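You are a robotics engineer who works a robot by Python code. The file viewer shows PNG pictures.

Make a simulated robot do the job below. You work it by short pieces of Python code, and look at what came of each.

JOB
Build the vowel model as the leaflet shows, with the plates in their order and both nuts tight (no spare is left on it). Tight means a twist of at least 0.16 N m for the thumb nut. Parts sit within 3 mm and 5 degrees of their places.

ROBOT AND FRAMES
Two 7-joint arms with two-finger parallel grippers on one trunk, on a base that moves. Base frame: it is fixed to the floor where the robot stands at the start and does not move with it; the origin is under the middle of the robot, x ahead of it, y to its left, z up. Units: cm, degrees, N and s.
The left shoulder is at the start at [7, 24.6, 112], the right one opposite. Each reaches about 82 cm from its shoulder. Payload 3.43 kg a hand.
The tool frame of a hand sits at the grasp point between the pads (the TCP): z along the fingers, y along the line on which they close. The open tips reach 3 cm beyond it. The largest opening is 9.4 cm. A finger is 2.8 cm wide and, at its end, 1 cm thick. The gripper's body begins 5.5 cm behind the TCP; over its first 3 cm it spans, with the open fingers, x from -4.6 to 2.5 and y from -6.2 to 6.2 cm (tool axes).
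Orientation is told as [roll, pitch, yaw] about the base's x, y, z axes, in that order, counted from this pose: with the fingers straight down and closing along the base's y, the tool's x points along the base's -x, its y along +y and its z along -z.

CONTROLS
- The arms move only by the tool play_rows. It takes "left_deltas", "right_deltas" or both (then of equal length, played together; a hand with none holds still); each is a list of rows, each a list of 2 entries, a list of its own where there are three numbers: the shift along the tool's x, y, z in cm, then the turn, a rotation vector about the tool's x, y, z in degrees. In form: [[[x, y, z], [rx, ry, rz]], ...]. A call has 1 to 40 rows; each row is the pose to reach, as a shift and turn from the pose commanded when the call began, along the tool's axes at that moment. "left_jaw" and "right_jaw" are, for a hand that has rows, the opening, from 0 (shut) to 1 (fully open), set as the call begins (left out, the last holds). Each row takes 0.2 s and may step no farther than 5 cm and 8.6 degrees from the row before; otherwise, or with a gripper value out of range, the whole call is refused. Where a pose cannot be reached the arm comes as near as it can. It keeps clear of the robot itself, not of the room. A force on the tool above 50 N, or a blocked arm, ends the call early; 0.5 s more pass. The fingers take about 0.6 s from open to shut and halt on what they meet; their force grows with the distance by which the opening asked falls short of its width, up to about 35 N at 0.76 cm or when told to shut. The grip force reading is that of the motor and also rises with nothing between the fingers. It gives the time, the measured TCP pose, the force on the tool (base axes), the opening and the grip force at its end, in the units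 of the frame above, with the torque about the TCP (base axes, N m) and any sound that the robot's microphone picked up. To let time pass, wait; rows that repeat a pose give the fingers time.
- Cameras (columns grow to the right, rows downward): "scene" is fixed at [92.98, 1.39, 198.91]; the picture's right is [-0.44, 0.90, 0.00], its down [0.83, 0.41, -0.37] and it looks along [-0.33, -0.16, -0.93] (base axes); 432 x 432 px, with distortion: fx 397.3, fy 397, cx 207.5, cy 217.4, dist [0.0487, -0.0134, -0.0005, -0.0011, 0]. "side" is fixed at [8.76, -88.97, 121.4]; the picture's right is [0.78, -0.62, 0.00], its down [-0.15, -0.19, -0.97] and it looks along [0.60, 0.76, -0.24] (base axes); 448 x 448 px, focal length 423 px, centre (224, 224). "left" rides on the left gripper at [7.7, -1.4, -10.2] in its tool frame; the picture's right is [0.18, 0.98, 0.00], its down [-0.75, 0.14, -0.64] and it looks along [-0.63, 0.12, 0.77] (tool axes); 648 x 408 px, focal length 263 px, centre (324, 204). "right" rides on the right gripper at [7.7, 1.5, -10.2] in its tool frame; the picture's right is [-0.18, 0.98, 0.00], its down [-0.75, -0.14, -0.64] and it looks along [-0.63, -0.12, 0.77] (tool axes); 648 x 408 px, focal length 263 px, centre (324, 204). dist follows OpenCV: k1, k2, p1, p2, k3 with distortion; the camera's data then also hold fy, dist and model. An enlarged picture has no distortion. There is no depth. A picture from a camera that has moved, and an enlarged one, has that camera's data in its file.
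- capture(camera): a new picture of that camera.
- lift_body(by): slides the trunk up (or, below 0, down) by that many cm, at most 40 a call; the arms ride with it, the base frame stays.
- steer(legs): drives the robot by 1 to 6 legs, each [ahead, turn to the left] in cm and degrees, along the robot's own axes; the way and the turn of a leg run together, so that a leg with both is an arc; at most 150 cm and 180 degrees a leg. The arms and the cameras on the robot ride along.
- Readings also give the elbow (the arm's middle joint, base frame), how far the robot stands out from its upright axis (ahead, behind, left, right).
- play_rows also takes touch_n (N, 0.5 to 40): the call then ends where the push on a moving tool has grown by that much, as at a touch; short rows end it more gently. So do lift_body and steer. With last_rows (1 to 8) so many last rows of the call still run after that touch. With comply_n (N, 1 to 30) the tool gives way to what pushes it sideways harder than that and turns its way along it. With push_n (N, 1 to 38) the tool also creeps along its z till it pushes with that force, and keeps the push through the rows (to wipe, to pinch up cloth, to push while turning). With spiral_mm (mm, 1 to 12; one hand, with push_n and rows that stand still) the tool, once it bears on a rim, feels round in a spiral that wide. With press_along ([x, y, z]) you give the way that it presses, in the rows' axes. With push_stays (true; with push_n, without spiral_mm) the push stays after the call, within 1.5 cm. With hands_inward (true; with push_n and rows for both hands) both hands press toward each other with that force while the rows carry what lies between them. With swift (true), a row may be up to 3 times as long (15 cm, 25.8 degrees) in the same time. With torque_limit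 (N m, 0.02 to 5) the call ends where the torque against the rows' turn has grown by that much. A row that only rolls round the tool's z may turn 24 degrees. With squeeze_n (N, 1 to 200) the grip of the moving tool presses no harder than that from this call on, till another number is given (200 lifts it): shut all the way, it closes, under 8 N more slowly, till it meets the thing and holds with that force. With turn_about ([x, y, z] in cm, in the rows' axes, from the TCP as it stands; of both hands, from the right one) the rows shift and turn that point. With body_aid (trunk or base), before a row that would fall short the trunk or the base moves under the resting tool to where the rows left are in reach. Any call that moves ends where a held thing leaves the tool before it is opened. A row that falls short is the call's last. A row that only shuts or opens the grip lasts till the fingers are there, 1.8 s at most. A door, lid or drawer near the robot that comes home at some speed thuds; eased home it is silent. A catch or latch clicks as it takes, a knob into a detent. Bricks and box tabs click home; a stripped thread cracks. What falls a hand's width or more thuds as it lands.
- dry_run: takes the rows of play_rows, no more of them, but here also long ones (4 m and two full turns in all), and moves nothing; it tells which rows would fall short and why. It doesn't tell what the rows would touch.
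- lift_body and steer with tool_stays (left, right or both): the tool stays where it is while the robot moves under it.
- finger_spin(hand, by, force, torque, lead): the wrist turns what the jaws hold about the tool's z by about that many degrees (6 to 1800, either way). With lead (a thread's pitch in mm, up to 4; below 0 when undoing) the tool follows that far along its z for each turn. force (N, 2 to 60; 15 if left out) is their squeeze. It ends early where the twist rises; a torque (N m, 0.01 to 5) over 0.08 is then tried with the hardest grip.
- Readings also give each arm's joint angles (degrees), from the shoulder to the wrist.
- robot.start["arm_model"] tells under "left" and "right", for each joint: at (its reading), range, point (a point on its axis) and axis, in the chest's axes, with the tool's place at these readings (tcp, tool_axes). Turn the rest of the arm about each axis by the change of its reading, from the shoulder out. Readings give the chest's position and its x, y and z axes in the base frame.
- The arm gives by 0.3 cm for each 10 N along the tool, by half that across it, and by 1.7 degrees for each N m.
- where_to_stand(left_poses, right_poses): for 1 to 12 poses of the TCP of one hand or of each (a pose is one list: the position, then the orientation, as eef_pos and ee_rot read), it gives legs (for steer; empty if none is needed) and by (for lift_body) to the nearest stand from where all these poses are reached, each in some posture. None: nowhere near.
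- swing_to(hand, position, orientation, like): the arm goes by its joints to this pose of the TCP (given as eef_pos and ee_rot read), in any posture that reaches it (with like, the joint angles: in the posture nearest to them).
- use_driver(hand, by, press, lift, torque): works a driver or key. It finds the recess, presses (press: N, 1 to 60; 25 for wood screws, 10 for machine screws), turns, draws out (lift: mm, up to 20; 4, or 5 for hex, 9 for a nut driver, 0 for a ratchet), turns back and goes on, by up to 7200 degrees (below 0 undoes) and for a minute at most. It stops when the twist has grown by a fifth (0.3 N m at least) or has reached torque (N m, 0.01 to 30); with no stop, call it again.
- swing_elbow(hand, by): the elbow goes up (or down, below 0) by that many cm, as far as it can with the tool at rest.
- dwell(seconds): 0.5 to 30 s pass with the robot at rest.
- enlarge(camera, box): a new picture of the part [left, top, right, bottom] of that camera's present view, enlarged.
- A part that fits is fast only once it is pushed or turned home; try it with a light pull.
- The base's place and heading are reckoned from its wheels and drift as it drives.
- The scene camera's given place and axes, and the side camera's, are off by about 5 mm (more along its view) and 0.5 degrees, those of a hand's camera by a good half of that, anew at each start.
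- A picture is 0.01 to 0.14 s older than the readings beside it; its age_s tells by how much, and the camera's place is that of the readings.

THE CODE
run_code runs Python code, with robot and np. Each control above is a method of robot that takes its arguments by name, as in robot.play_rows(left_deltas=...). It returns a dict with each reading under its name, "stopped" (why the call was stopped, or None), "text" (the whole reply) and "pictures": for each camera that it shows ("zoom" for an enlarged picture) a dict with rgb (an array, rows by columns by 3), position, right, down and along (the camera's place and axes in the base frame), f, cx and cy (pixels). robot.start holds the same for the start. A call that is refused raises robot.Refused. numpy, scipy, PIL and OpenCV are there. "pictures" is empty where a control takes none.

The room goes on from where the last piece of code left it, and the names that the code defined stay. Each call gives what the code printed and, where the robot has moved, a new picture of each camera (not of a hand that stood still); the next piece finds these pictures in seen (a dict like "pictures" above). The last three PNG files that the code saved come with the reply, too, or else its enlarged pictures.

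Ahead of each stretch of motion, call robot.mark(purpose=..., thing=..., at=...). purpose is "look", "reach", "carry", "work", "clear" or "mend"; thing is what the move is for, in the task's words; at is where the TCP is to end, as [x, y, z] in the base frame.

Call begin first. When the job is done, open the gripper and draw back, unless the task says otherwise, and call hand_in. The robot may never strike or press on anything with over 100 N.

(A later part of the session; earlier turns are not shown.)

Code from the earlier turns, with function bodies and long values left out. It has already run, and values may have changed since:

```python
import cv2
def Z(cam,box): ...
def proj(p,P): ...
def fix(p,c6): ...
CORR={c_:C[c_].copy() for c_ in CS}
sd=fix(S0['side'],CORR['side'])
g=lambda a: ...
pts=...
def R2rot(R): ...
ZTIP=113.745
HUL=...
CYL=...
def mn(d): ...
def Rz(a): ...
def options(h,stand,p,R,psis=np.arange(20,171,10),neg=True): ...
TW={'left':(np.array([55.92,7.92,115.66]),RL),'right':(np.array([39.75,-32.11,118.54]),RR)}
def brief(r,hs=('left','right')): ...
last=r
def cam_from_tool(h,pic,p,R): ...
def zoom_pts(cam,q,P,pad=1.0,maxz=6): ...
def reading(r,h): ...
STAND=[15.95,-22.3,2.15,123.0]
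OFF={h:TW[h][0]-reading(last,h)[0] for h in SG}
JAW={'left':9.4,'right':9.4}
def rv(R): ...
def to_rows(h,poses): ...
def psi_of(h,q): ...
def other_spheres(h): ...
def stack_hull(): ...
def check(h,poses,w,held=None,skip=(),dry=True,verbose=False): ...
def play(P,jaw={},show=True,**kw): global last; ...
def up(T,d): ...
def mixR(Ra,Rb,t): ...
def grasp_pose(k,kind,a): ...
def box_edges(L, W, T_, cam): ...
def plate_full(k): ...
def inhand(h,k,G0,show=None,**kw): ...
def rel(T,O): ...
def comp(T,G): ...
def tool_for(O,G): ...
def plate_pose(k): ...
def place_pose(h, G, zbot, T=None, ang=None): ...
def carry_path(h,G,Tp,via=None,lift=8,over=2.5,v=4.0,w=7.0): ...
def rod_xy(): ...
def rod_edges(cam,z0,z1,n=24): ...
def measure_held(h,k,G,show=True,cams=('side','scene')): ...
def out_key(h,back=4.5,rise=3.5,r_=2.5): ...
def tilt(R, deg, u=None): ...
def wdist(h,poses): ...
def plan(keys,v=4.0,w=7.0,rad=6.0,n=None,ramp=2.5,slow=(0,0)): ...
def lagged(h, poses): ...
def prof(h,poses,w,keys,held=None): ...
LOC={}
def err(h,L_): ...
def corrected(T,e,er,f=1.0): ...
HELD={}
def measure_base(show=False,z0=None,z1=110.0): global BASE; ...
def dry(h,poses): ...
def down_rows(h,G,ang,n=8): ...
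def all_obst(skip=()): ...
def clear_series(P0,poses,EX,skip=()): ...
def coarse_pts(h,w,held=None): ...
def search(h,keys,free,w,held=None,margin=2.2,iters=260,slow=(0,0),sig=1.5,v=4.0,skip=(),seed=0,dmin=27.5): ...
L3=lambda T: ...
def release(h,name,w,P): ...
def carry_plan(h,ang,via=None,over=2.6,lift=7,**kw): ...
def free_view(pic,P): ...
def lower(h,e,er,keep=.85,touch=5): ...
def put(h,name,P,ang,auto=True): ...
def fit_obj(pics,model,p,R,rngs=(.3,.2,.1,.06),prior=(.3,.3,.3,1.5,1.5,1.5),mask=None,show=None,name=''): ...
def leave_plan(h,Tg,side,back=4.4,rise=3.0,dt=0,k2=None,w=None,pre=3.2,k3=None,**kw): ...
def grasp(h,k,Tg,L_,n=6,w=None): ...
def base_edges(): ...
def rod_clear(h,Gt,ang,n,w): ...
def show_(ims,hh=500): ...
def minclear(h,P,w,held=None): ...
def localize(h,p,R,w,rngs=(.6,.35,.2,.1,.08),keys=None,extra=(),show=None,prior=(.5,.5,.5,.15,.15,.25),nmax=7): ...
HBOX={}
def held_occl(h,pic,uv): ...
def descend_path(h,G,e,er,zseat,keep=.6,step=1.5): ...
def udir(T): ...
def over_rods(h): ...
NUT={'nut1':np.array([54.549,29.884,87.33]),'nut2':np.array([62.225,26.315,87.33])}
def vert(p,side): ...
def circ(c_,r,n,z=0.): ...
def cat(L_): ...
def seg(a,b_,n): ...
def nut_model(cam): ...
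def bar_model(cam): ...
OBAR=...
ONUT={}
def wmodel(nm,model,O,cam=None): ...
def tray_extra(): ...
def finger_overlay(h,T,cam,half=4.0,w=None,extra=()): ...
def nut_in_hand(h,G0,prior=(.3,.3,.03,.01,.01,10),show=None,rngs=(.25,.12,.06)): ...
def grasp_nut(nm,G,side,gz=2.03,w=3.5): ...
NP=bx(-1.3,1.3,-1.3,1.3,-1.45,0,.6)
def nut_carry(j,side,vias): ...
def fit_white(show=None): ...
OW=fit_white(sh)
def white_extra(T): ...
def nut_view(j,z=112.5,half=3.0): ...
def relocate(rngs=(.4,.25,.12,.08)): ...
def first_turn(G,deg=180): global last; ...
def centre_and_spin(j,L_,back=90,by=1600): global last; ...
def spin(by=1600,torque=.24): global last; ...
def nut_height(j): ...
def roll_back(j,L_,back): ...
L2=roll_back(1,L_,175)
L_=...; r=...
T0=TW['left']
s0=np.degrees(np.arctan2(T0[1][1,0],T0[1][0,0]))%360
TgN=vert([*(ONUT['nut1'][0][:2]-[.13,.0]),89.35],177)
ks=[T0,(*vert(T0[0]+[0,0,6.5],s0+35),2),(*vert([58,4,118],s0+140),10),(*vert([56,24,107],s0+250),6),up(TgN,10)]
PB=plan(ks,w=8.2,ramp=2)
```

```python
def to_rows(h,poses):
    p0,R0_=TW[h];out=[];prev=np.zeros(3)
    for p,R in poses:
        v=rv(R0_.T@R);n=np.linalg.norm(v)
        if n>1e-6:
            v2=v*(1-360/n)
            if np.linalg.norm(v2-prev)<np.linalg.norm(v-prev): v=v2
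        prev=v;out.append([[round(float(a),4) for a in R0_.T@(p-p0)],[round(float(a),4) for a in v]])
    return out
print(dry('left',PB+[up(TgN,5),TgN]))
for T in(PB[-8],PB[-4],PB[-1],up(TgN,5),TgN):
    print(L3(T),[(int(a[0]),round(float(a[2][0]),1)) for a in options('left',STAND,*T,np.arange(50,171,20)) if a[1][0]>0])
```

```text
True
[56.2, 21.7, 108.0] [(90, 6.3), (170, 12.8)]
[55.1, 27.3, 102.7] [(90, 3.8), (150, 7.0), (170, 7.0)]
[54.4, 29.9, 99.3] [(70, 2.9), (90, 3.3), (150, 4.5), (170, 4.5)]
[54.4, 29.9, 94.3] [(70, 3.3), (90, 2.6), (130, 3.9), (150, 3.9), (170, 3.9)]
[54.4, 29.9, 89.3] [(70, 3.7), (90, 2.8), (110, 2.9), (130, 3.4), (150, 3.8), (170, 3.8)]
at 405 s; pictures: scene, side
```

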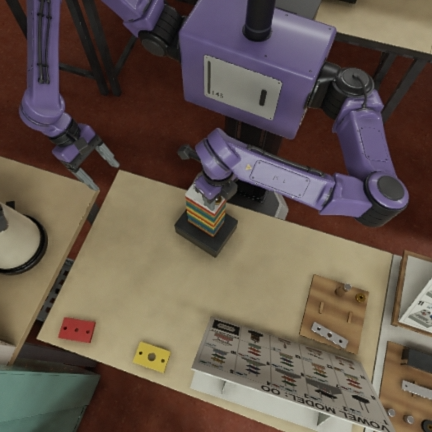

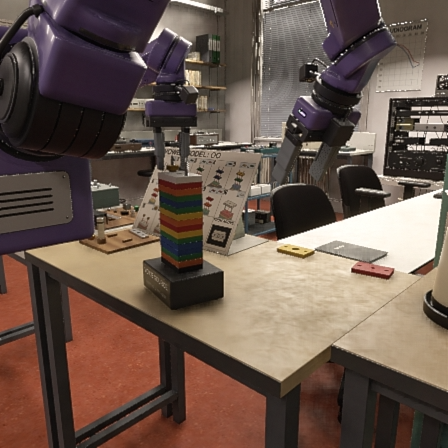

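```python
robot.mark(purpose='reach',thing='thumb nut',at=L3(TgN))
r=play({'left':PB},jaw={'left':3.6});
def tray_extra():
    return [wmodel('bar',bar_model,OBAR)]*('bar' in HUL)+[wmodel(nm,nut_model,ONUT[nm]) for nm in NUT if nm in CYL]+[('tray',*cat([seg(pts['tr2'][0],[*pts['tr3'][0][:2],85.86],20),seg(pts['tr1'][0],pts['tr2'][0],20)]))]
sh2=[];LOC['left']=localize('left',*TW['left'],JAW['left'],keys=[],extra=tray_extra(),rngs=(.5,.3,.15,.08),show=sh2)
sh=[];G0=rel(LOC['left'][:2],ONUT['nut1']);G=nut_in_hand('left',G0,show=sh,prior=(.3,.3,.02,.01,.01,10));print(G0[0],G[0])
show_([finger_overlay('left',LOC['left'][:2],'side',5)]+sh,450)
```

```text
reading - target left [-0.153 -0.026  0.09 ] [ 0.089 -0.205 -0.2  ] psi 87
t 412.7 stopped None | base [15.87, -22.56, 1.9] chest [15.52, -22.21, 122.9]
  left [54.28, 29.89, 99.44] [0.1, -0.2, -3.2] F [0.3, -0.7, -0.7] T [0.01, 0.06, -0.01] w 3.64 0.1 
     q [132.0, 98.0, 44.6, 105.7, -62.6, -106.1, 38.4] elb [20.63, 31.57, 120.01]
  >> left joints allow a turn about the tool's z of: [220.0, -130.0]
loc left ['bar', 'nut1', 'tray'] corr [ 0.244  0.009  0.156  0.01   0.061 -0.118] n 127 med 0.021 inl 0.58
fit nut corr [ 0.019 -0.02   0.001  0.     0.    -9.639] n 49 med 0.023 inl 0.61
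[ 0.1   -0.017 12.2  ] [ 0.119 -0.037 12.201]
px/cm 70.56968040485827
at 413 s; pictures: scene, left, side, v061.png
```

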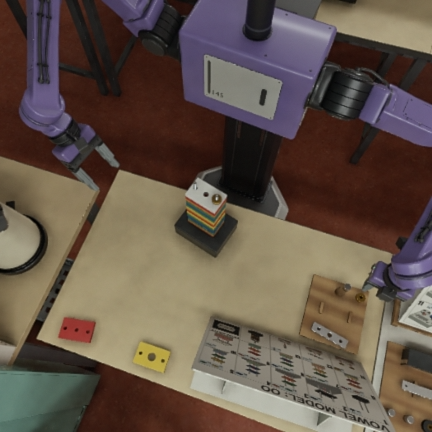

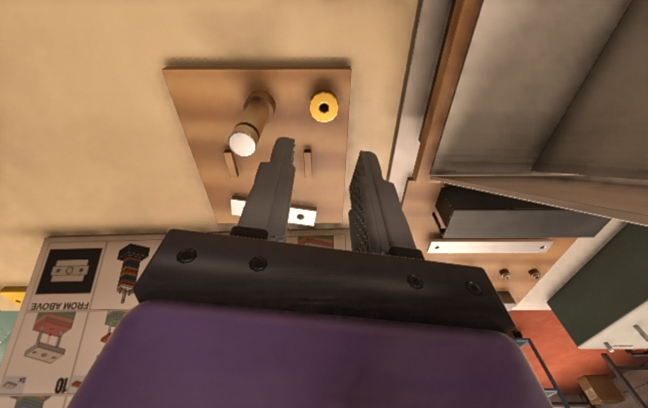

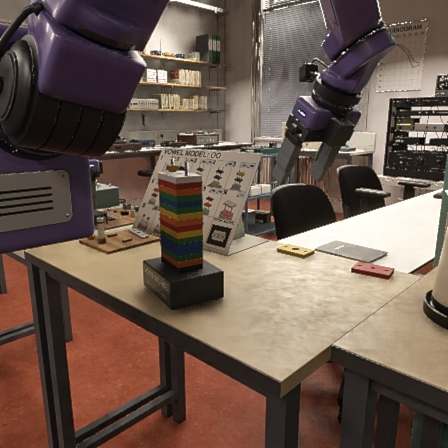

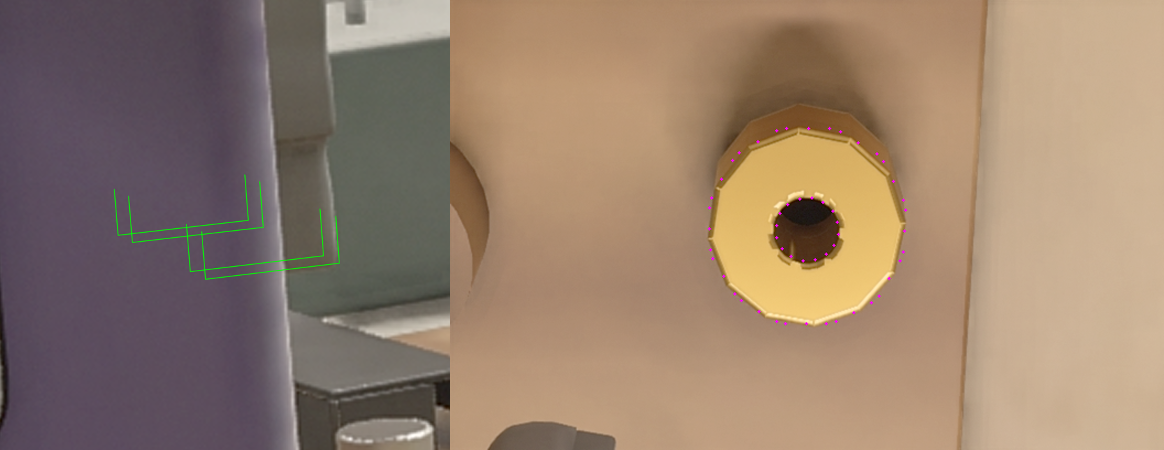

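```python
G=(np.array([.11,-.03,12.2]),G0[1]);O=comp(TW['left'],G);Tg=vert(O[0]+[0,0,2.03],177)
r=play({'left':plan([TW['left'],Tg],n=9,ramp=2)},touch_n=5,show=False,jaw={'left':3.4});assert not r['stopped']
r=play({'left':[TW['left']]},jaw={'left':0},show=False);brief(r,['left'])
sh=[];G1=nut_in_hand('left',(np.array([0,0,2.03]),vert([0,0,0],15)[1]),show=sh,prior=(.2,.2,.02,.01,.01,10));print('in hand',G1[0]);CYL.pop('nut1');HELD['left']=('nut1',G1);HBOX['nut1']=HBOX['nut2']
def nut_carry(j,side,vias):
    G=HELD['left'][1];T0=TW['left'];HP=NP@G[1].T+G[0]
    Tp=vert([*rod_xy()[j],ZTIP+.6+1.45+G[0][2]],side);Tp=(Tp[0]-Tp[1][:,:2]@G[0][:2]-[.12,.12,0],Tp[1])
    P=search('left',[T0,(*up(T0,11),2.5)]+[(np.array(v,float),mixR(T0[1],Tp[1],f),10) for v,f in vias]+[(Tp[0]+[.5,3.5,2.8],Tp[1],3),Tp],list(range(2,2+len(vias))),JAW['left'],held=HP,margin=2.5,dmin=29)
    check('left',P,JAW['left'],held=HP,skip=('table','tray'),dry=False);minclear('left',P,JAW['left'],HP)
    return P,dry('left',P+[up(Tp,-4)])
P2,ok=nut_carry(0,225,[([58,4,120],.6)]);show_(sh,350);prof('left',P2,2.5,['mic','easel'])
```

```text
t 417.8 stopped None | base [15.87, -22.56, 1.9] chest [15.52, -22.2, 122.9]
  left [54.22, 29.94, 89.29] [0.0, -0.2, -3.2] F [0.9, 0.1, 0.9] T [-0.05, 0.0, -0.01] w 2.42 35.5 
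     q [124.8, 90.1, 31.6, 99.9, -72.1, -78.8, 27.9] elb [23.28, 31.69, 121.48]
  >> left joints allow a turn about the tool's z of: [200.0, -140.0]
fit nut corr [ 0.024 -0.03   0.007  0.     0.     4.362] n 37 med 0.024 inl 0.59
in hand [ 0.024 -0.03   2.037]
search pen 1.61 rows 20 wd 37..45
   rodR [46.0, 46.0, 46.0, 45.6, 43.6, 40.6, 37.3, 33.9, 30.7, 27.7, 24.9, 22.1, 19.4, 16.1, 12.5, 8.9, 5.7, 3.0, 1.4, 0.8]
check left 20 rows; hand (1.34, 'rodR', 19) held (0.6, 'rodR', 19) arm (2.65, 'easel', 1, 90) other 13.1 psi 104 -> 140 [144  13  61 105 -15 -85 136]
{'easel': 2.6, 'table': 0.8, 'tray': -0.2, 'ribA': 2.9, 'rodR': 0.8, 'rodL': 2.6, 'mic': 1.3}
   mic [1.3, 1.8, 1.8, 2.1, 3.3, 5.7, 8.0, 10.2, 12.9, 16.1, 19.5, 23.0, 26.4, 29.8, 33.0, 36.3, 39.6, 42.9, 45.6, 46.9]
   easel [2.6, 2.6, 2.7, 2.9, 3.7, 6.3, 9.6, 13.0, 16.2, 19.4, 22.6, 26.0, 29.5, 33.1, 36.9, 40.7, 44.5, 48.3, 51.7, 53.8]
at 418 s; pictures: scene, left, side, v062.png
```

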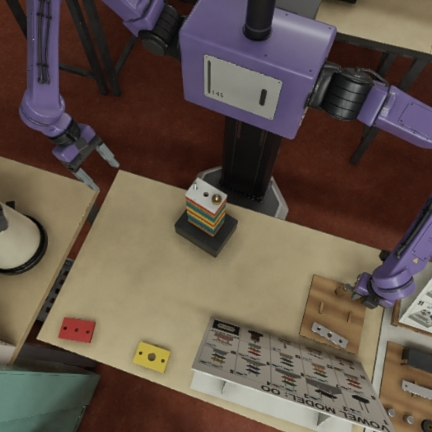

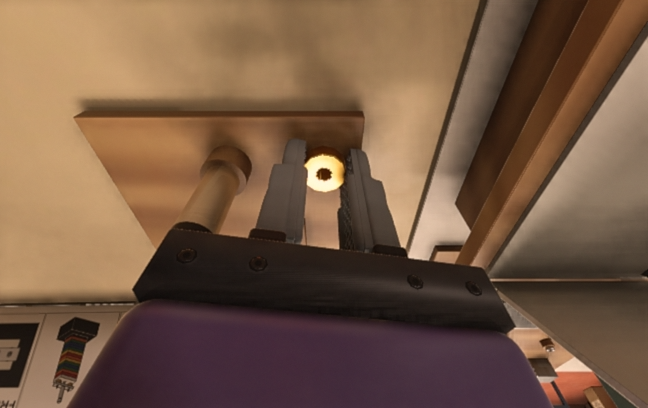

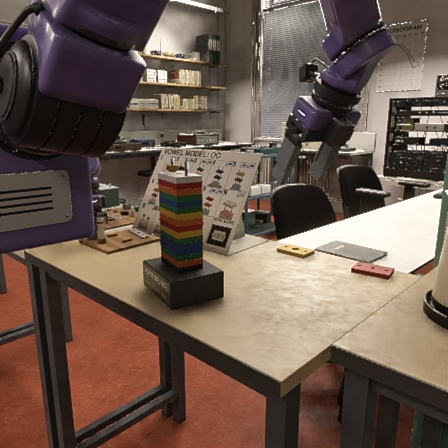

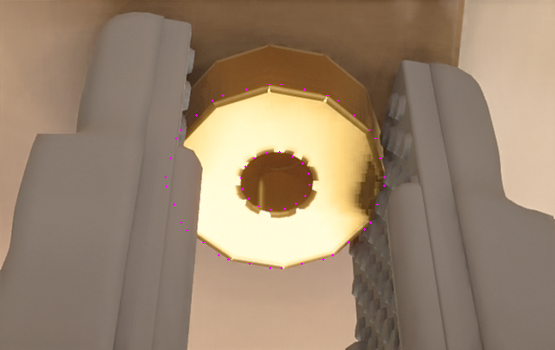

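```python
assert ok
robot.mark(purpose='carry',thing='thumb nut',at=[54.7,-21.4,114.3])
r=play({'left':P2},show=False);brief(r,['left'])
sh=[];OW=fit_white(sh);print(OW[0],rv(OW[1]))
L_=relocate()
G=nut_in_hand('left',HELD['left'][1],prior=(.2,.2,.02,.01,.01,10));On=comp(L_[:2],G);print('nut',G[0],On[0],'rod',rod_xy()[0])
ex=[wmodel('n',nut_model,On)[1],np.array([[*rod_xy()[0],ZTIP]]),circ(On[0][:2],.78,16,On[0][2]-1.4)[0]]
show_([finger_overlay('left',L_[:2],'side',3.5,extra=ex),finger_overlay('left',L_[:2],'scene',3.5,extra=ex)],500)
```

```text
t 422.3 stopped None | base [15.87, -22.56, 1.9] chest [15.68, -22.19, 122.75]
  left [54.42, -21.53, 117.96] [0.0, -0.3, 44.8] F [0.3, 0.1, -0.4] T [0.0, -0.02, 0.0] w 2.33 34.8 
     q [140.6, 15.1, 64.7, 104.6, -17.6, -88.4, 140.0] elb [40.79, 8.39, 144.12]
  >> left joints allow a turn about the tool's z of: [360.0, -70.0]
fit white corr [ 0.016 -0.005 -0.005 -0.03   0.033  0.019] n 251 med 0.013 inl 0.74
[ 55.117 -18.267 110.336] [ 0.031  0.07  82.513]
loc left ['y3', 'r2', 'white'] corr [ 0.159  0.161  0.077  0.128 -0.115 -0.097] n 238 med 0.008 inl 0.89
  tcp [ 54.756 -21.37  117.909] [ 0.009 -0.171 44.903]
fit nut corr [-0.024  0.039  0.009  0.     0.     4.701] n 35 med 0.015 inl 0.74
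nut [0.    0.009 2.045] [ 54.753 -21.359 115.864] rod [ 54.721 -21.449]
px/cm 100.41386976067032
px/cm 100.92149723909426
at 422 s; pictures: scene, left, side, v063.png
```

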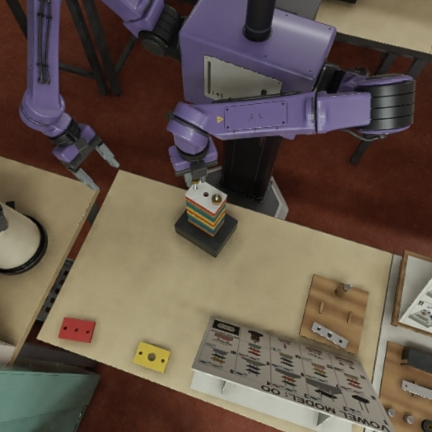

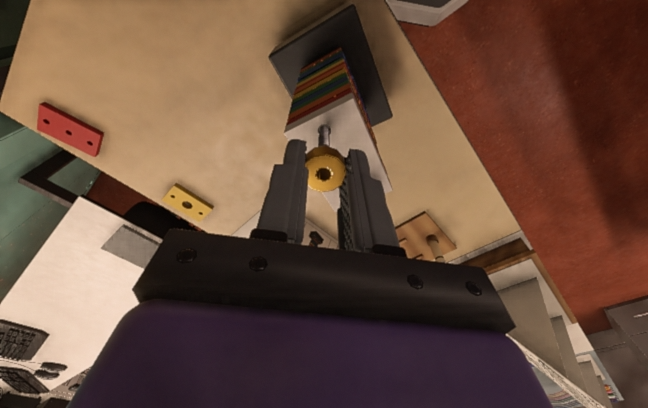

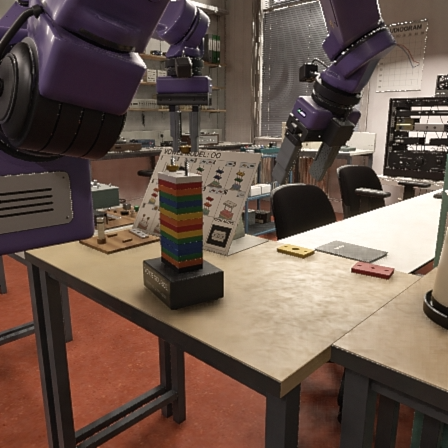

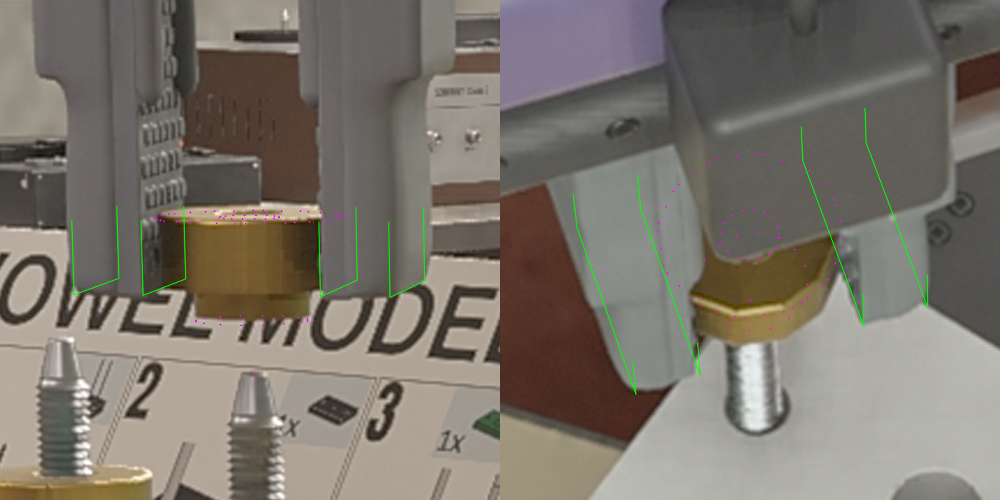

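```python
HELD['left']=('nut1',G);T0=TW['left'];dxy=np.array([*(rod_xy()[0]-On[0][:2])*.85,0])
P=[(T0[0]+dxy+[0,0,-z_],T0[1]) for z_ in(.12,.35,.7,1.1,1.55,2.0,2.45,2.85,3.15,3.35,3.47,3.55,3.63,3.71,3.79,3.87,3.95)]
r=play({'left':P},touch_n=3,show=False);brief(r,['left'])
L_=relocate();zt_=comp(L_[:2],G)[0];print('nut top',zt_)
if r['stopped'] and 112.05<zt_[2]<112.4:
    robot.mark(purpose='work',thing='thumb nut',at=[54.7,-21.4,113.8])
    r=first_turn(G);L_=relocate();print('nut top',comp(L_[:2],G)[0],'off',L_[0][:2]-rod_xy()[0])
show_([nut_height(0)],400)
```

```text
pose taken from the reading: left
t 425.6 stopped stopped in row 14 (left hand): the force on the tool changed by as much as was asked; the commanded pose now lies on the row's line, as far along as the tool got | base [15.87, -22.56, 1.9] chest [15.68, -22.18, 122.72]
  left [54.31, -21.66, 114.23] [0.1, -0.3, 44.7] F [0.1, 1.1, 1.3] T [0.06, -0.02, -0.01] w 2.33 34.9 
     q [137.7, 14.4, 63.0, 107.2, -23.2, -82.9, 139.9] elb [41.9, 7.95, 142.97]
  >> left joints allow a turn about the tool's z of: [360.0, -70.0]
  >> stopped in row 14 (left hand): the force on the tool changed by as much as was asked; the commanded pose now lies on the row's line, as far along as the tool got
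loc left ['r2', 'y3', 'white'] corr [ 0.237  0.19   0.191  0.171 -0.1   -0.109] n 222 med 0.009 inl 0.89
  tcp [ 54.708 -21.437 114.284] [ 0.05  -0.192 44.891]
nut top [ 54.705 -21.425 112.239]
t 428.9 stopped None | base [15.87, -22.56, 1.9] chest [15.66, -22.2, 122.72]
  left [54.41, -21.54, 114.32] [0.0, 0.1, -135.3] F [0.4, 0.4, 0.5] T [0.02, 0.0, 0.01] w 2.33 34.7 
     q [107.5, 21.3, 90.9, 107.3, -35.6, -112.4, -14.0] elb [48.35, 11.22, 131.07]
  >> left joints allow a turn about the tool's z of: [190.0, -250.0]
loc left ['white'] corr [ 0.052  0.017 -0.156 -0.009 -0.036  0.116] n 52 med 0.013 inl 0.71
  tcp [ 54.623 -21.49  114.027] [   0.032    0.119 -135.034]
nut top [ 54.633 -21.494 111.981] off [-0.099 -0.041]
at 429 s; pictures: scene, left, side, v064.png
```

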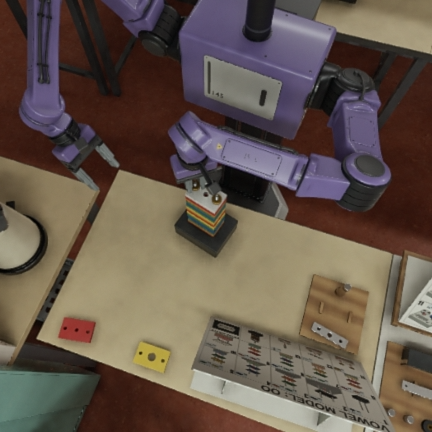

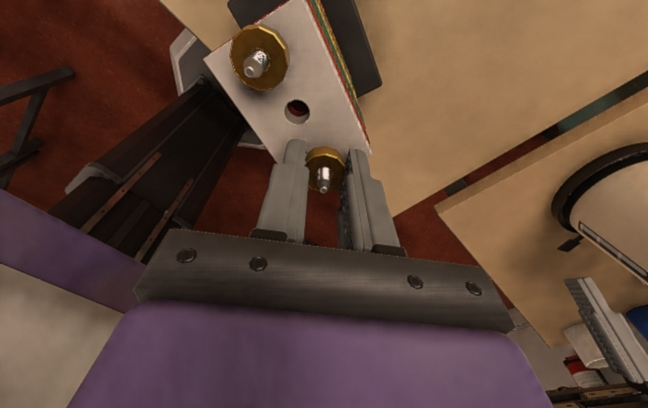

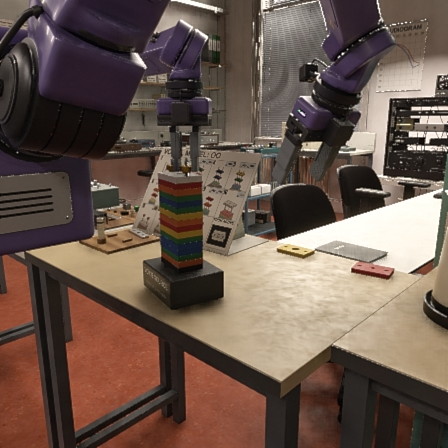

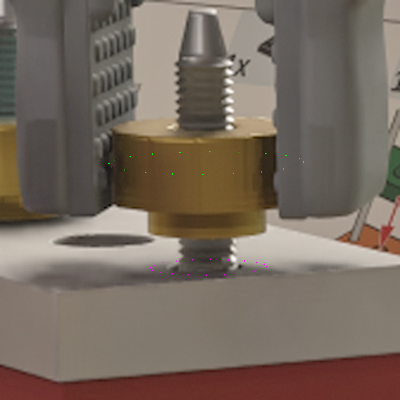

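```python
j=0
robot.mark(purpose='work',thing='thumb nut',at=L3((np.array([*TW['left'][0][:2],113.8]),None)) if False else [float(TW['left'][0][0]),float(TW['left'][0][1]),113.8])
r=spin()
print(r['text'][-900:])
show_([nut_height(0)],500)
```

```text
t 488.3 stopped None | base [15.87, -22.56, 1.9] chest [15.67, -21.95, 122.32]
  left [54.38, -21.6, 113.99] [0.2, -0.3, 54.8] F [-0.1, -0.2, 0.4] T [0.04, -0.02, -0.04] w 3.78 0.0 
     q [94.8, 19.7, 102.9, 107.1, -35.1, -128.9, -172.2] elb [49.49, 10.67, 125.32]
  >> fingers rolled: 1070.0
  >> strokes: 7
9]
left_ee_rot: [0.2, -0.3, 54.8]
left_force: [-0.1, -0.2, 0.4]
left_mean force: [0.09, -0.15, 0.05]
left_torque: [0.04, -0.02, -0.04]
left_gripper_width: 3.78
left_finger_force: 0.0
left_joint angles: [94.8, 19.7, 102.9, 107.1, -35.1, -128.9, -172.2]
left_elbow: [49.49, 10.67, 125.32]
right_eef_pos: [61.97, -44.23, 114.15]
right_ee_rot: [-0.3, 29.9, -97.8]
right_force: [-0.1, 0.2, -0.7]
right_mean force: [0.02, 0.15, 0.07]
right_torque: [0.01, 0.0, -0.03]
right_gripper_width: 6.85
right_finger_force: 0.2
right_joint angles: [168.4, 34.1, 3.0, 115.0, 10.6, -59.4, 113.9]
right_elbow: [31.72, -62.42, 145.26]
trunk travel left (down, up): [-80.7, 3.3]
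robot x, y, heading: [15.87, -22.56, 1.9]
stands out: [50.5, 27.2, 37.7, 48.1]
chest position: [15.67, -21.95, 122.32]
chest axes: [[0.9994, 0.0349, -0.0002], [-0.0349, 0.9994, 0.0001], [0.0002, -0.0001, 1.0]]
fingers rolled: 1070.0
strokes: 7
at 488 s; pictures: scene, left, side, v065.png
```

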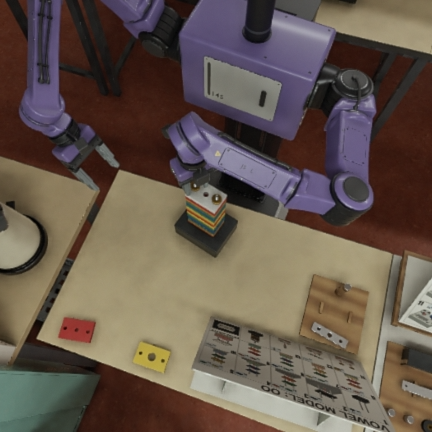

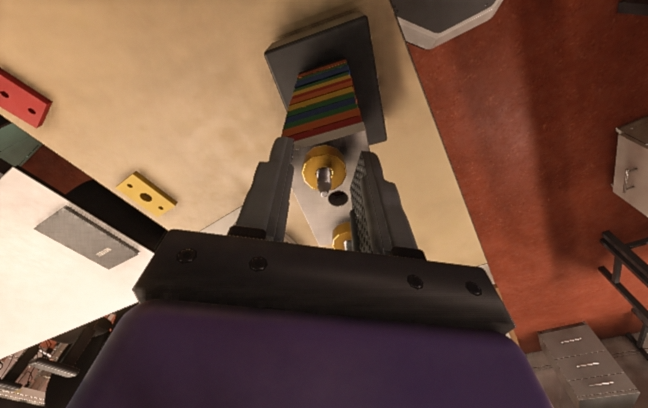

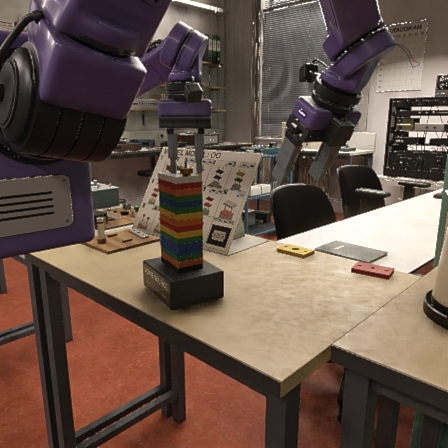

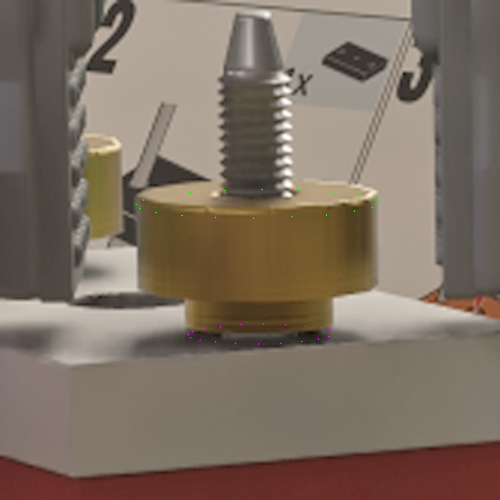

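```python
L_=relocate();print(L_[0][:2]-rod_xy()[0], TW['left'][0], L_[0]-TW['left'][0])
show_([nut_height(0)],400)
```

```text
loc left ['y3', 'r2', 'white'] corr [ 0.19   0.103  0.058 -0.16  -0.079 -0.146] n 197 med 0.009 inl 0.88
  tcp [ 54.731 -21.464 113.911] [ 0.043 -0.214 54.805]
[ 0.009 -0.014] [ 54.541 -21.567 113.853] [0.19  0.103 0.058]
at 488 s; pictures: v066.png
```

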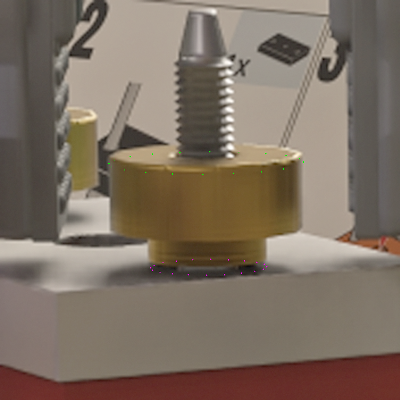

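```python
L2=roll_back(0,L_,175)
if np.linalg.norm(L2[0][:2]-rod_xy()[0])<.12:
    r=spin(by=720)
    print(r['text'][:400])
show_([nut_height(0)],500)
```

```text
[131.5, 17.5, 68.4, 107.8, -27.8, -87.3, -29.8]
loc left ['white'] corr [ 0.156  0.127  0.069 -0.051  0.014 -0.168] n 52 med 0.007 inl 0.98
  tcp [ 54.687 -21.425 113.922] [   0.179   -0.134 -130.218]
  off the rod [-0.034  0.024]
t 535.9 stopped None | base [15.87, -22.56, 1.9] chest [15.69, -22.33, 122.34]
  left [54.39, -21.72, 114.26] [0.1, 0.4, 49.9] F [0.0, -0.2, 0.0] T [0.0, -0.03, -0.03] w 3.87 0.1 
     q [90.4, 18.6, 107.3, 106.8, -33.8, -135.0, -172.5] elb [49.64, 10.07, 123.2]
  >> fingers rolled: 720.0
  >> strokes: 5
time_s: 535.9
left_eef_pos: [54.39, -21.72, 114.26]
left_ee_rot: [0.1, 0.4, 49.9]
left_force: [0.0, -0.2, 0.0]
left_mean force: [-0.37, 0.74, 0.97]
left_torque: [0.0, -0.03, -0.03]
left_gripper_width: 3.87
left_finger_force: 0.1
left_joint angles: [90.4, 18.6, 107.3, 106.8, -33.8, -135.0, -172.5]
left_elbow: [49.64, 10.07, 123.2]
right_eef_pos: [61.99, -44.25, 114.14]
right_ee_rot: [-0.4, 30.0, -9
at 536 s; pictures: scene, left, side, v067.png
```

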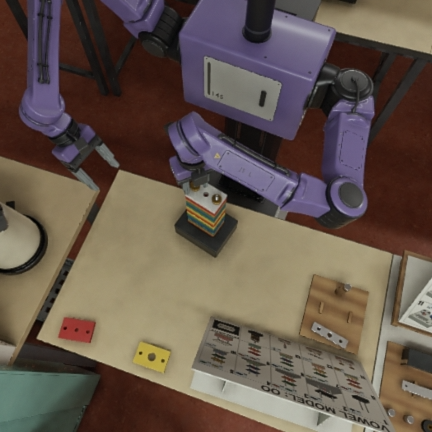

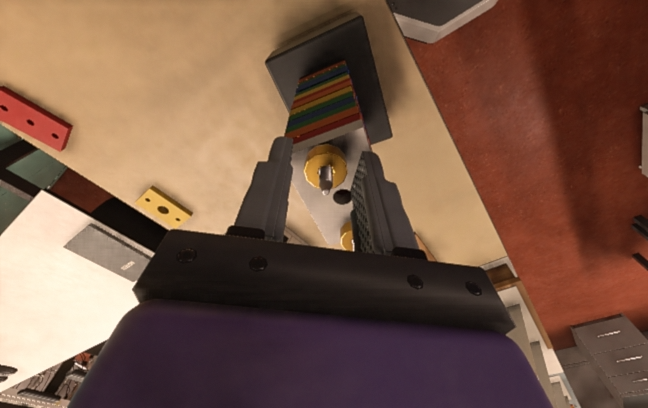

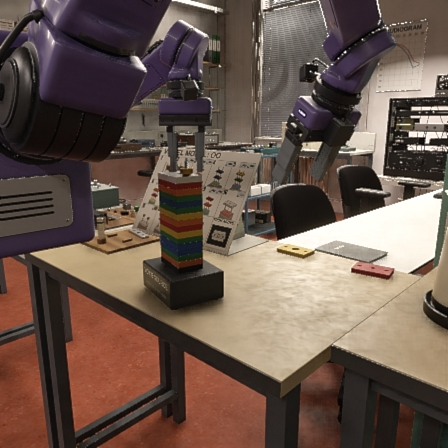

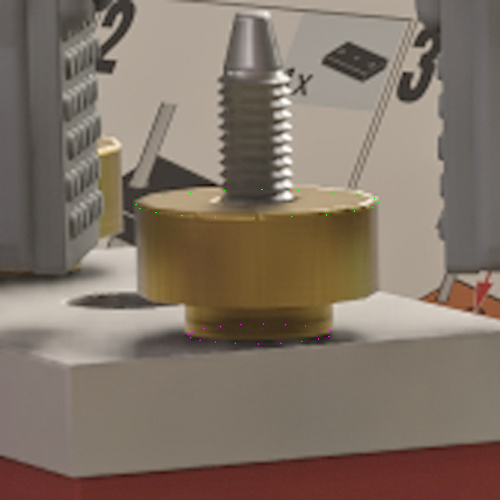

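```python
print(r['text']);print([k for k in r.keys()])
L_=relocate();print(L_[0][:2]-rod_xy()[0], TW['left'][0], L_[0]-TW['left'][0])
z1=Z('left',[270,120,400,230])
show_([g(z1['rgb']),nut_height(0)],600)
```

```text
time_s: 535.9
left_eef_pos: [54.39, -21.72, 114.26]
left_ee_rot: [0.1, 0.4, 49.9]
left_force: [0.0, -0.2, 0.0]
left_mean force: [-0.37, 0.74, 0.97]
left_torque: [0.0, -0.03, -0.03]
left_gripper_width: 3.87
left_finger_force: 0.1
left_joint angles: [90.4, 18.6, 107.3, 106.8, -33.8, -135.0, -172.5]
left_elbow: [49.64, 10.07, 123.2]
right_eef_pos: [61.99, -44.25, 114.14]
right_ee_rot: [-0.4, 30.0, -97.8]
right_force: [-1.1, -0.6, -0.5]
right_mean force: [-0.01, -0.02, 0.13]
right_torque: [-0.01, 0.03, 0.01]
right_gripper_width: 6.85
right_finger_force: 0.1
right_joint angles: [168.4, 34.1, 3.0, 115.0, 10.6, -59.4, 113.9]
right_elbow: [31.76, -62.36, 145.42]
trunk travel left (down, up): [-80.7, 3.3]
robot x, y, heading: [15.87, -22.56, 1.9]
stands out: [50.5, 27.2, 37.4, 48.1]
chest position: [15.69, -22.33, 122.34]
chest axes: [[0.9994, 0.0348, -0.0003], [-0.0348, 0.9994, 0.0003], [0.0003, -0.0002, 1.0]]
fingers rolled: 720.0
strokes: 5
['stopped', 'text', 'time_s', 'left_eef_pos', 'left_ee_rot', 'left_force', 'left_mean force', 'left_torque', 'left_gripper_width', 'left_finger_force', 'left_joint angles', 'left_elbow', 'right_eef_pos', 'right_ee_rot', 'right_force', 'right_mean force', 'right_torque', 'right_gripper_width', 'right_finger_force', 'right_joint angles', 'right_elbow', 'trunk travel left (down, up)', 'robot x, y, heading', 'stands out', 'chest position', 'chest axes', 'fingers rolled', 'strokes', 'pictures']
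loc left ['y3', 'r2', 'white'] corr [ 0.212  0.1    0.078 -0.142 -0.02  -0.028] n 214 med 0.009 inl 0.87
  tcp [ 54.763 -21.587 114.201] [-0.006  0.496 50.022]
[ 0.041 -0.138] [ 54.551 -21.687 114.123] [0.212 0.1   0.078]
at 536 s; pictures: v068.png
```

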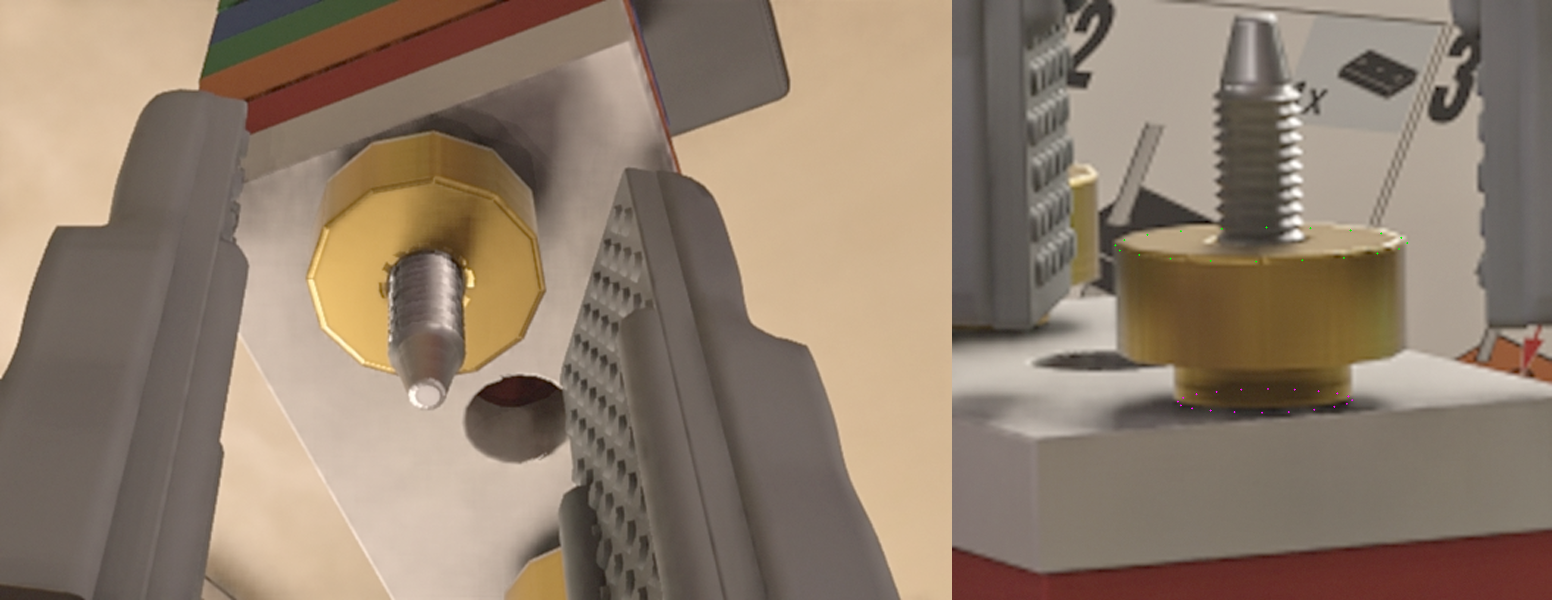

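```python
def nut_angle(j,Lp,ztop=111.75,show=None):
    full=robot.capture(camera='left')['pictures']['left'];q=cam_from_tool('left',full,Lp[0],Lp[1])
    z=zoom_pts('left',q,circ(rod_xy()[j],1.35,24,ztop)[0],.4);qq=cam_from_tool('left',z,Lp[0],Lp[1])
    N=700;half=1.75;u=(np.arange(N)+.5)/N*2*half-half;X,Y=np.meshgrid(u,-u)
    P=np.stack([X.ravel()+rod_xy()[j][0],Y.ravel()+rod_xy()[j][1],np.full(N*N,ztop)],1);uv=proj(qq,P).astype(np.float32)
    im=cv2.remap(z['rgb'],uv[:,0].reshape(N,N),uv[:,1].reshape(N,N),cv2.INTER_CUBIC)
    gr=cv2.GaussianBlur(im.astype(np.float32).mean(2),(0,0),2);gx=cv2.Sobel(gr,cv2.CV_32F,1,0);gy=-cv2.Sobel(gr,cv2.CV_32F,0,1)
    rr=np.hypot(X,Y);m=(rr>1.1)&(rr<1.42);a=np.arctan2(gy,gx);rad=np.abs(np.cos(a-np.arctan2(Y,X)))>.9
    w=np.hypot(gx,gy)**1.5*m*rad;c=(w*np.exp(12j*a)).sum()/w.sum();ang=np.degrees(np.angle(c))/12%30
    print('  nut',j,'flat normals at %.1f mod 30 (strength %.2f)'%(ang,abs(c)))
    if show is not None:
        im=g(im).copy()
        for k in range(12):
            t=np.radians(ang+15+30*k);cv2.circle(im,(int((1.3*np.cos(t)+half)/2/half*N),int((half-1.3*np.sin(t))/2/half*N)),3,(255,0,255),-1)
        show.append(im)
    return ang
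ims=[];A0=nut_angle(0,L_,show=ims)
fw=fit_white();print(fw[0],R2rot(fw[1]) if False else np.degrees(np.arctan2(fw[1][1,0],fw[1][0,0])))
print('side now',np.degrees(np.arctan2(L_[1][1,0],L_[1][0,0])))
show_(ims,500)
```

```text
nut 0 flat normals at 12.0 mod 30 (strength 0.62)
fit white corr [-0.002 -0.003 -0.002 -0.069  0.046  0.024] n 236 med 0.014 inl 0.63
[ 55.115 -18.27  110.334] 82.53665223019854
side now -129.9784858557461
at 536 s; pictures: v069.png
```

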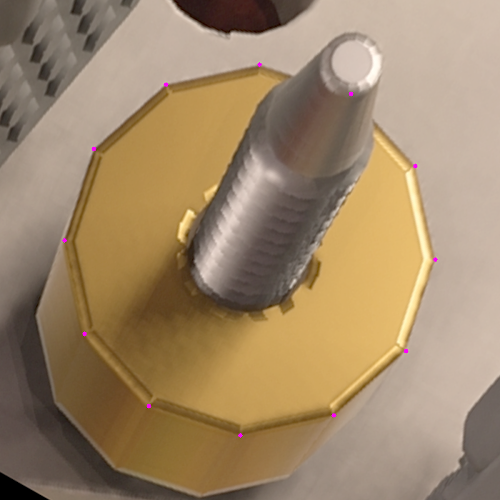

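```python
def recentre(j,L_,side,z):
    T0=TW['left'];d=np.array([*rod_xy()[j],z])-L_[0]
    s0=np.degrees(np.arctan2(L_[1][1,0],L_[1][0,0]));back=(side-s0+90)%360-90;n=max(4,int(np.ceil(abs(back)/13)))
    Rv=vert([0,0,0],s0)[1];t=np.linspace(0,1,n+1)[1:];t=t-np.sin(2*np.pi*t)/(2*np.pi)*.5
    R1=Rv@L_[1].T@T0[1]
    return [(T0[0]+d*a,Rz(back*a)@mixR(T0[1],R1,a)) for a in t]
P=recentre(0,L_,-48,113.8)
print(len(P),P[-1][0]);dry('left',P)
robot.mark(purpose='mend',thing='thumb nut',at=L3(P[-1]))
r=play({'left':P})
L2=relocate();print('off',L2[0][:2]-rod_xy()[0],np.degrees(np.arctan2(L2[1][1,0],L2[1][0,0])))
ims=[];A1=nut_angle(0,L2,show=ims);show_(ims+[nut_height(0)],450)
```

```text
7 [ 54.51  -21.549 113.722]
  reading - target left [-0.24  -0.011  0.138] [-0.216 -0.203  0.172] psi 100
t 537.7 stopped None | base [15.87, -22.56, 1.9] chest [15.65, -22.2, 122.89]
  left [54.27, -21.56, 113.86] [0.1, 0.2, 132.2] F [0.0, 0.2, -0.3] T [-0.01, 0.03, 0.01] w 3.87 0.0 
     q [107.0, 21.7, 90.5, 107.8, -36.6, -111.5, -107.0] elb [48.12, 11.64, 131.03]
  >> left joints allow a turn about the tool's z of: [100.0, -350.0]
loc left ['white'] corr [0.24  0.152 0.09  0.047 0.16  0.251] n 55 med 0.006 inl 0.87
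  tcp [ 54.749 -21.397 113.812] [  0.193  -0.238 132.279]
off [0.028 0.052] -47.72057941709997
  nut 0 flat normals at 12.0 mod 30 (strength 0.52)
at 538 s; pictures: scene, left, side, v070.png
```

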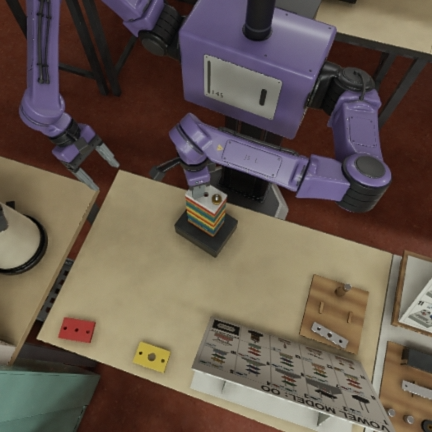

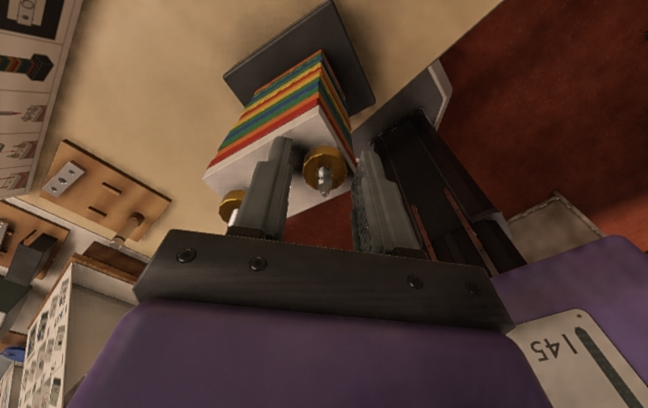

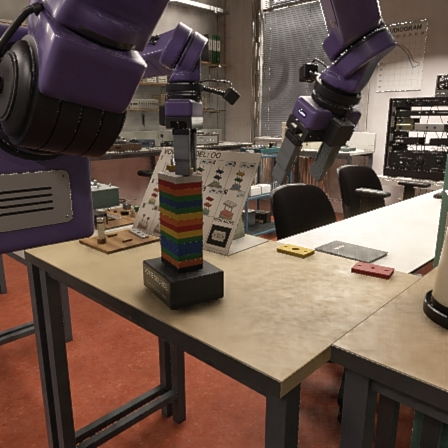

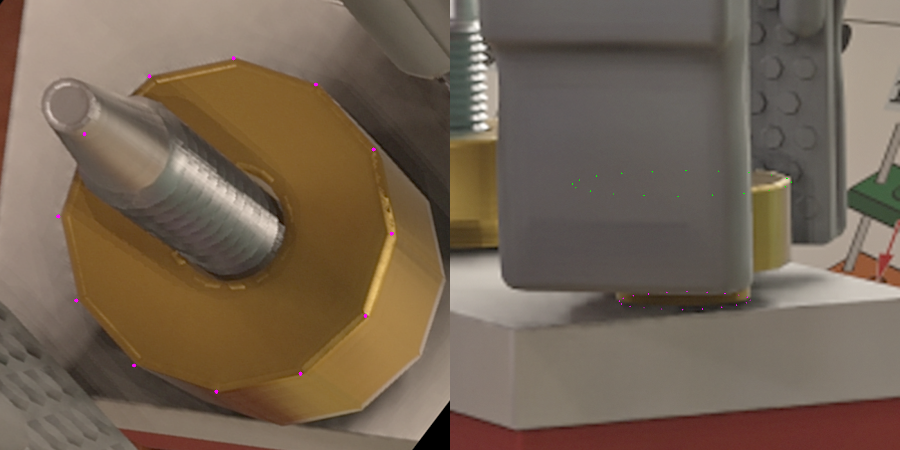

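```python
def tq(n=12):
    # readings at rest (pictures cost nothing)
    rs=[robot.capture(camera='left') for _ in range(1)]
    return rs
robot.mark(purpose='work',thing='thumb nut',at=L3(TW['left']))
T0=TW['left'];T1=(T0[0]+[-.03,-.035,0],T0[1])
r=play({'left':[T1]},jaw={'left':0},squeeze_n=200)
rc=robot.capture(camera='left');print([k for k in rc.keys()])
```

```text
reading - target left [-0.24  -0.006  0.138] [-0.283 -0.129  0.071] psi 99
t 538.4 stopped None | base [15.87, -22.56, 1.9] chest [15.7, -22.18, 122.88]
  left [54.24, -21.59, 113.86] [0.2, 0.2, 132.1] F [0.2, -0.4, -0.5] T [0.01, 0.01, 0.1] w 2.41 35.1 
     q [106.1, 21.6, 91.4, 107.9, -36.6, -112.5, -106.4] elb [48.51, 11.52, 130.56]
  >> left joints allow a turn about the tool's z of: [100.0, -350.0]
['stopped', 'text', 'taken', 'pictures']
at 538 s; pictures: scene, left, side
```

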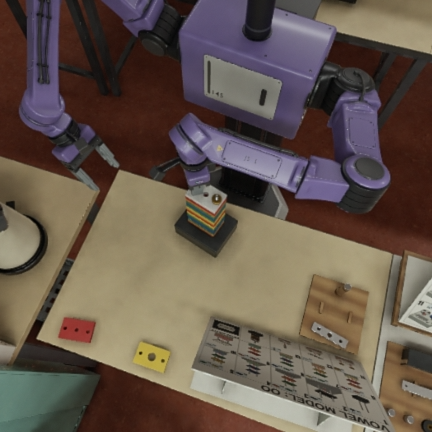

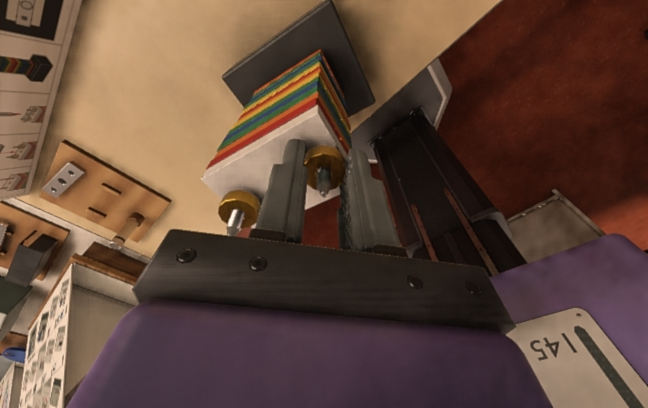

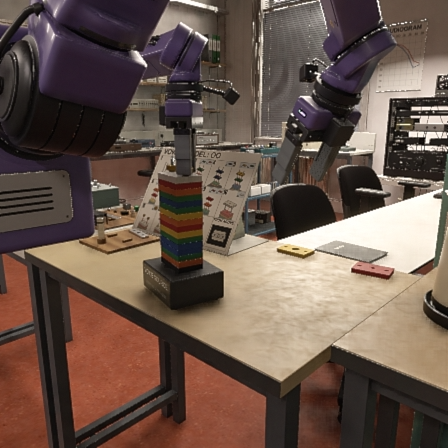

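```python
def twist(deg=30,lim=.2,n=40):
    global last
    rows=[[[0,0,0],[0,0,float(a)]] for a in np.linspace(0,deg,n+1)[1:]]
    r=robot.play_rows(left_deltas=rows,torque_limit=lim);last=r;brief(r,['left'])
    p,R=reading(r,'left');TW['left']=(p+OFF['left'],Rz(.15)@R);JAW['left']=r['left_gripper_width'];return r
r=twist()
print(r['text'][:300])
fw=fit_white();print(fw[0],np.degrees(np.arctan2(fw[1][1,0],fw[1][0,0])))
z1=Z('left',[270,120,400,230]);show_([g(z1['rgb'])],500)
```

```text
t 541.7 stopped stopped in row 11 (left hand): the torque grew by the amount asked; the commanded pose is now the measured one | base [15.87, -22.56, 1.9] chest [15.71, -22.28, 123.01]
  left [54.24, -21.59, 113.85] [0.1, 0.0, 125.3] F [2.0, 0.7, 0.1] T [-0.01, 0.0, 0.02] w 2.43 34.9 
     q [105.1, 21.5, 92.3, 107.8, -36.7, -113.8, -112.1] elb [48.33, 11.23, 130.24]
  >> left joints allow a turn about the tool's z of: [90.0, -350.0]
  >> stopped in row 11 (left hand): the torque grew by the amount asked; the commanded pose is now the measured one
time_s: 541.7
left_eef_pos: [54.24, -21.59, 113.85]
left_ee_rot: [0.1, 0.0, 125.3]
left_force: [2.0, 0.7, 0.1]
left_torque: [-0.01, 0.0, 0.02]
left_gripper_width: 2.43
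left_finger_force: 34.9
left_joint angles: [105.1, 21.5, 92.3, 107.8, -36.7, -113.8, -112.1]
left_elbow: [48.33, 11.23, 130.24]
righ
fit white corr [-0.003  0.002 -0.002 -0.037 -0.004 -0.152] n 235 med 0.018 inl 0.61
[ 55.114 -18.264 110.334] 82.36092770158155
at 542 s; pictures: scene, left, side, v071.png
```

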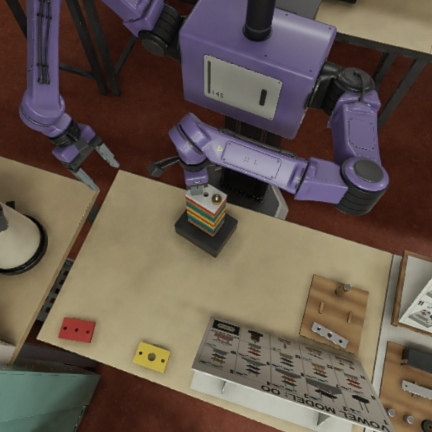

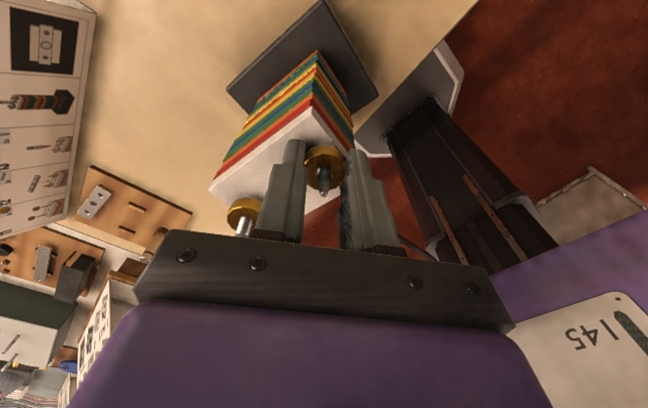

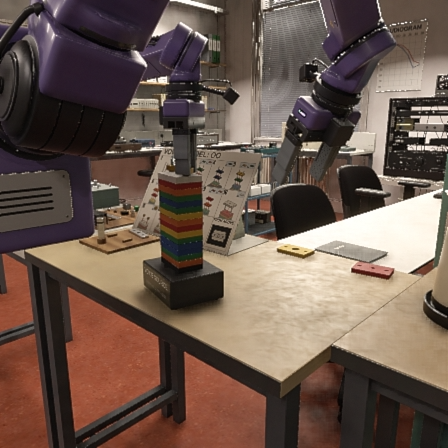

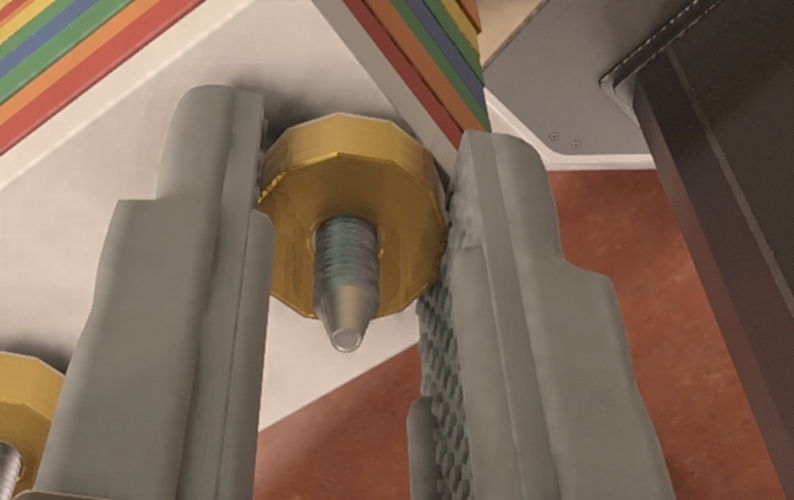

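```python
L3_=relocate();ims=[];A2=nut_angle(0,L3_,show=ims);print(np.degrees(np.arctan2(L3_[1][1,0],L3_[1][0,0])),L3_[0][:2]-rod_xy()[0])
show_(ims,600)
```

```text
loc left ['white'] corr [0.312 0.127 0.111 0.022 0.188 0.073] n 52 med 0.006 inl 0.77
  tcp [ 54.713 -21.43  113.824] [  0.241  -0.127 125.523]
  nut 0 flat normals at 6.3 mod 30 (strength 0.34)
-54.477497186765156 [-0.009  0.019]
at 542 s; pictures: v072.png
```

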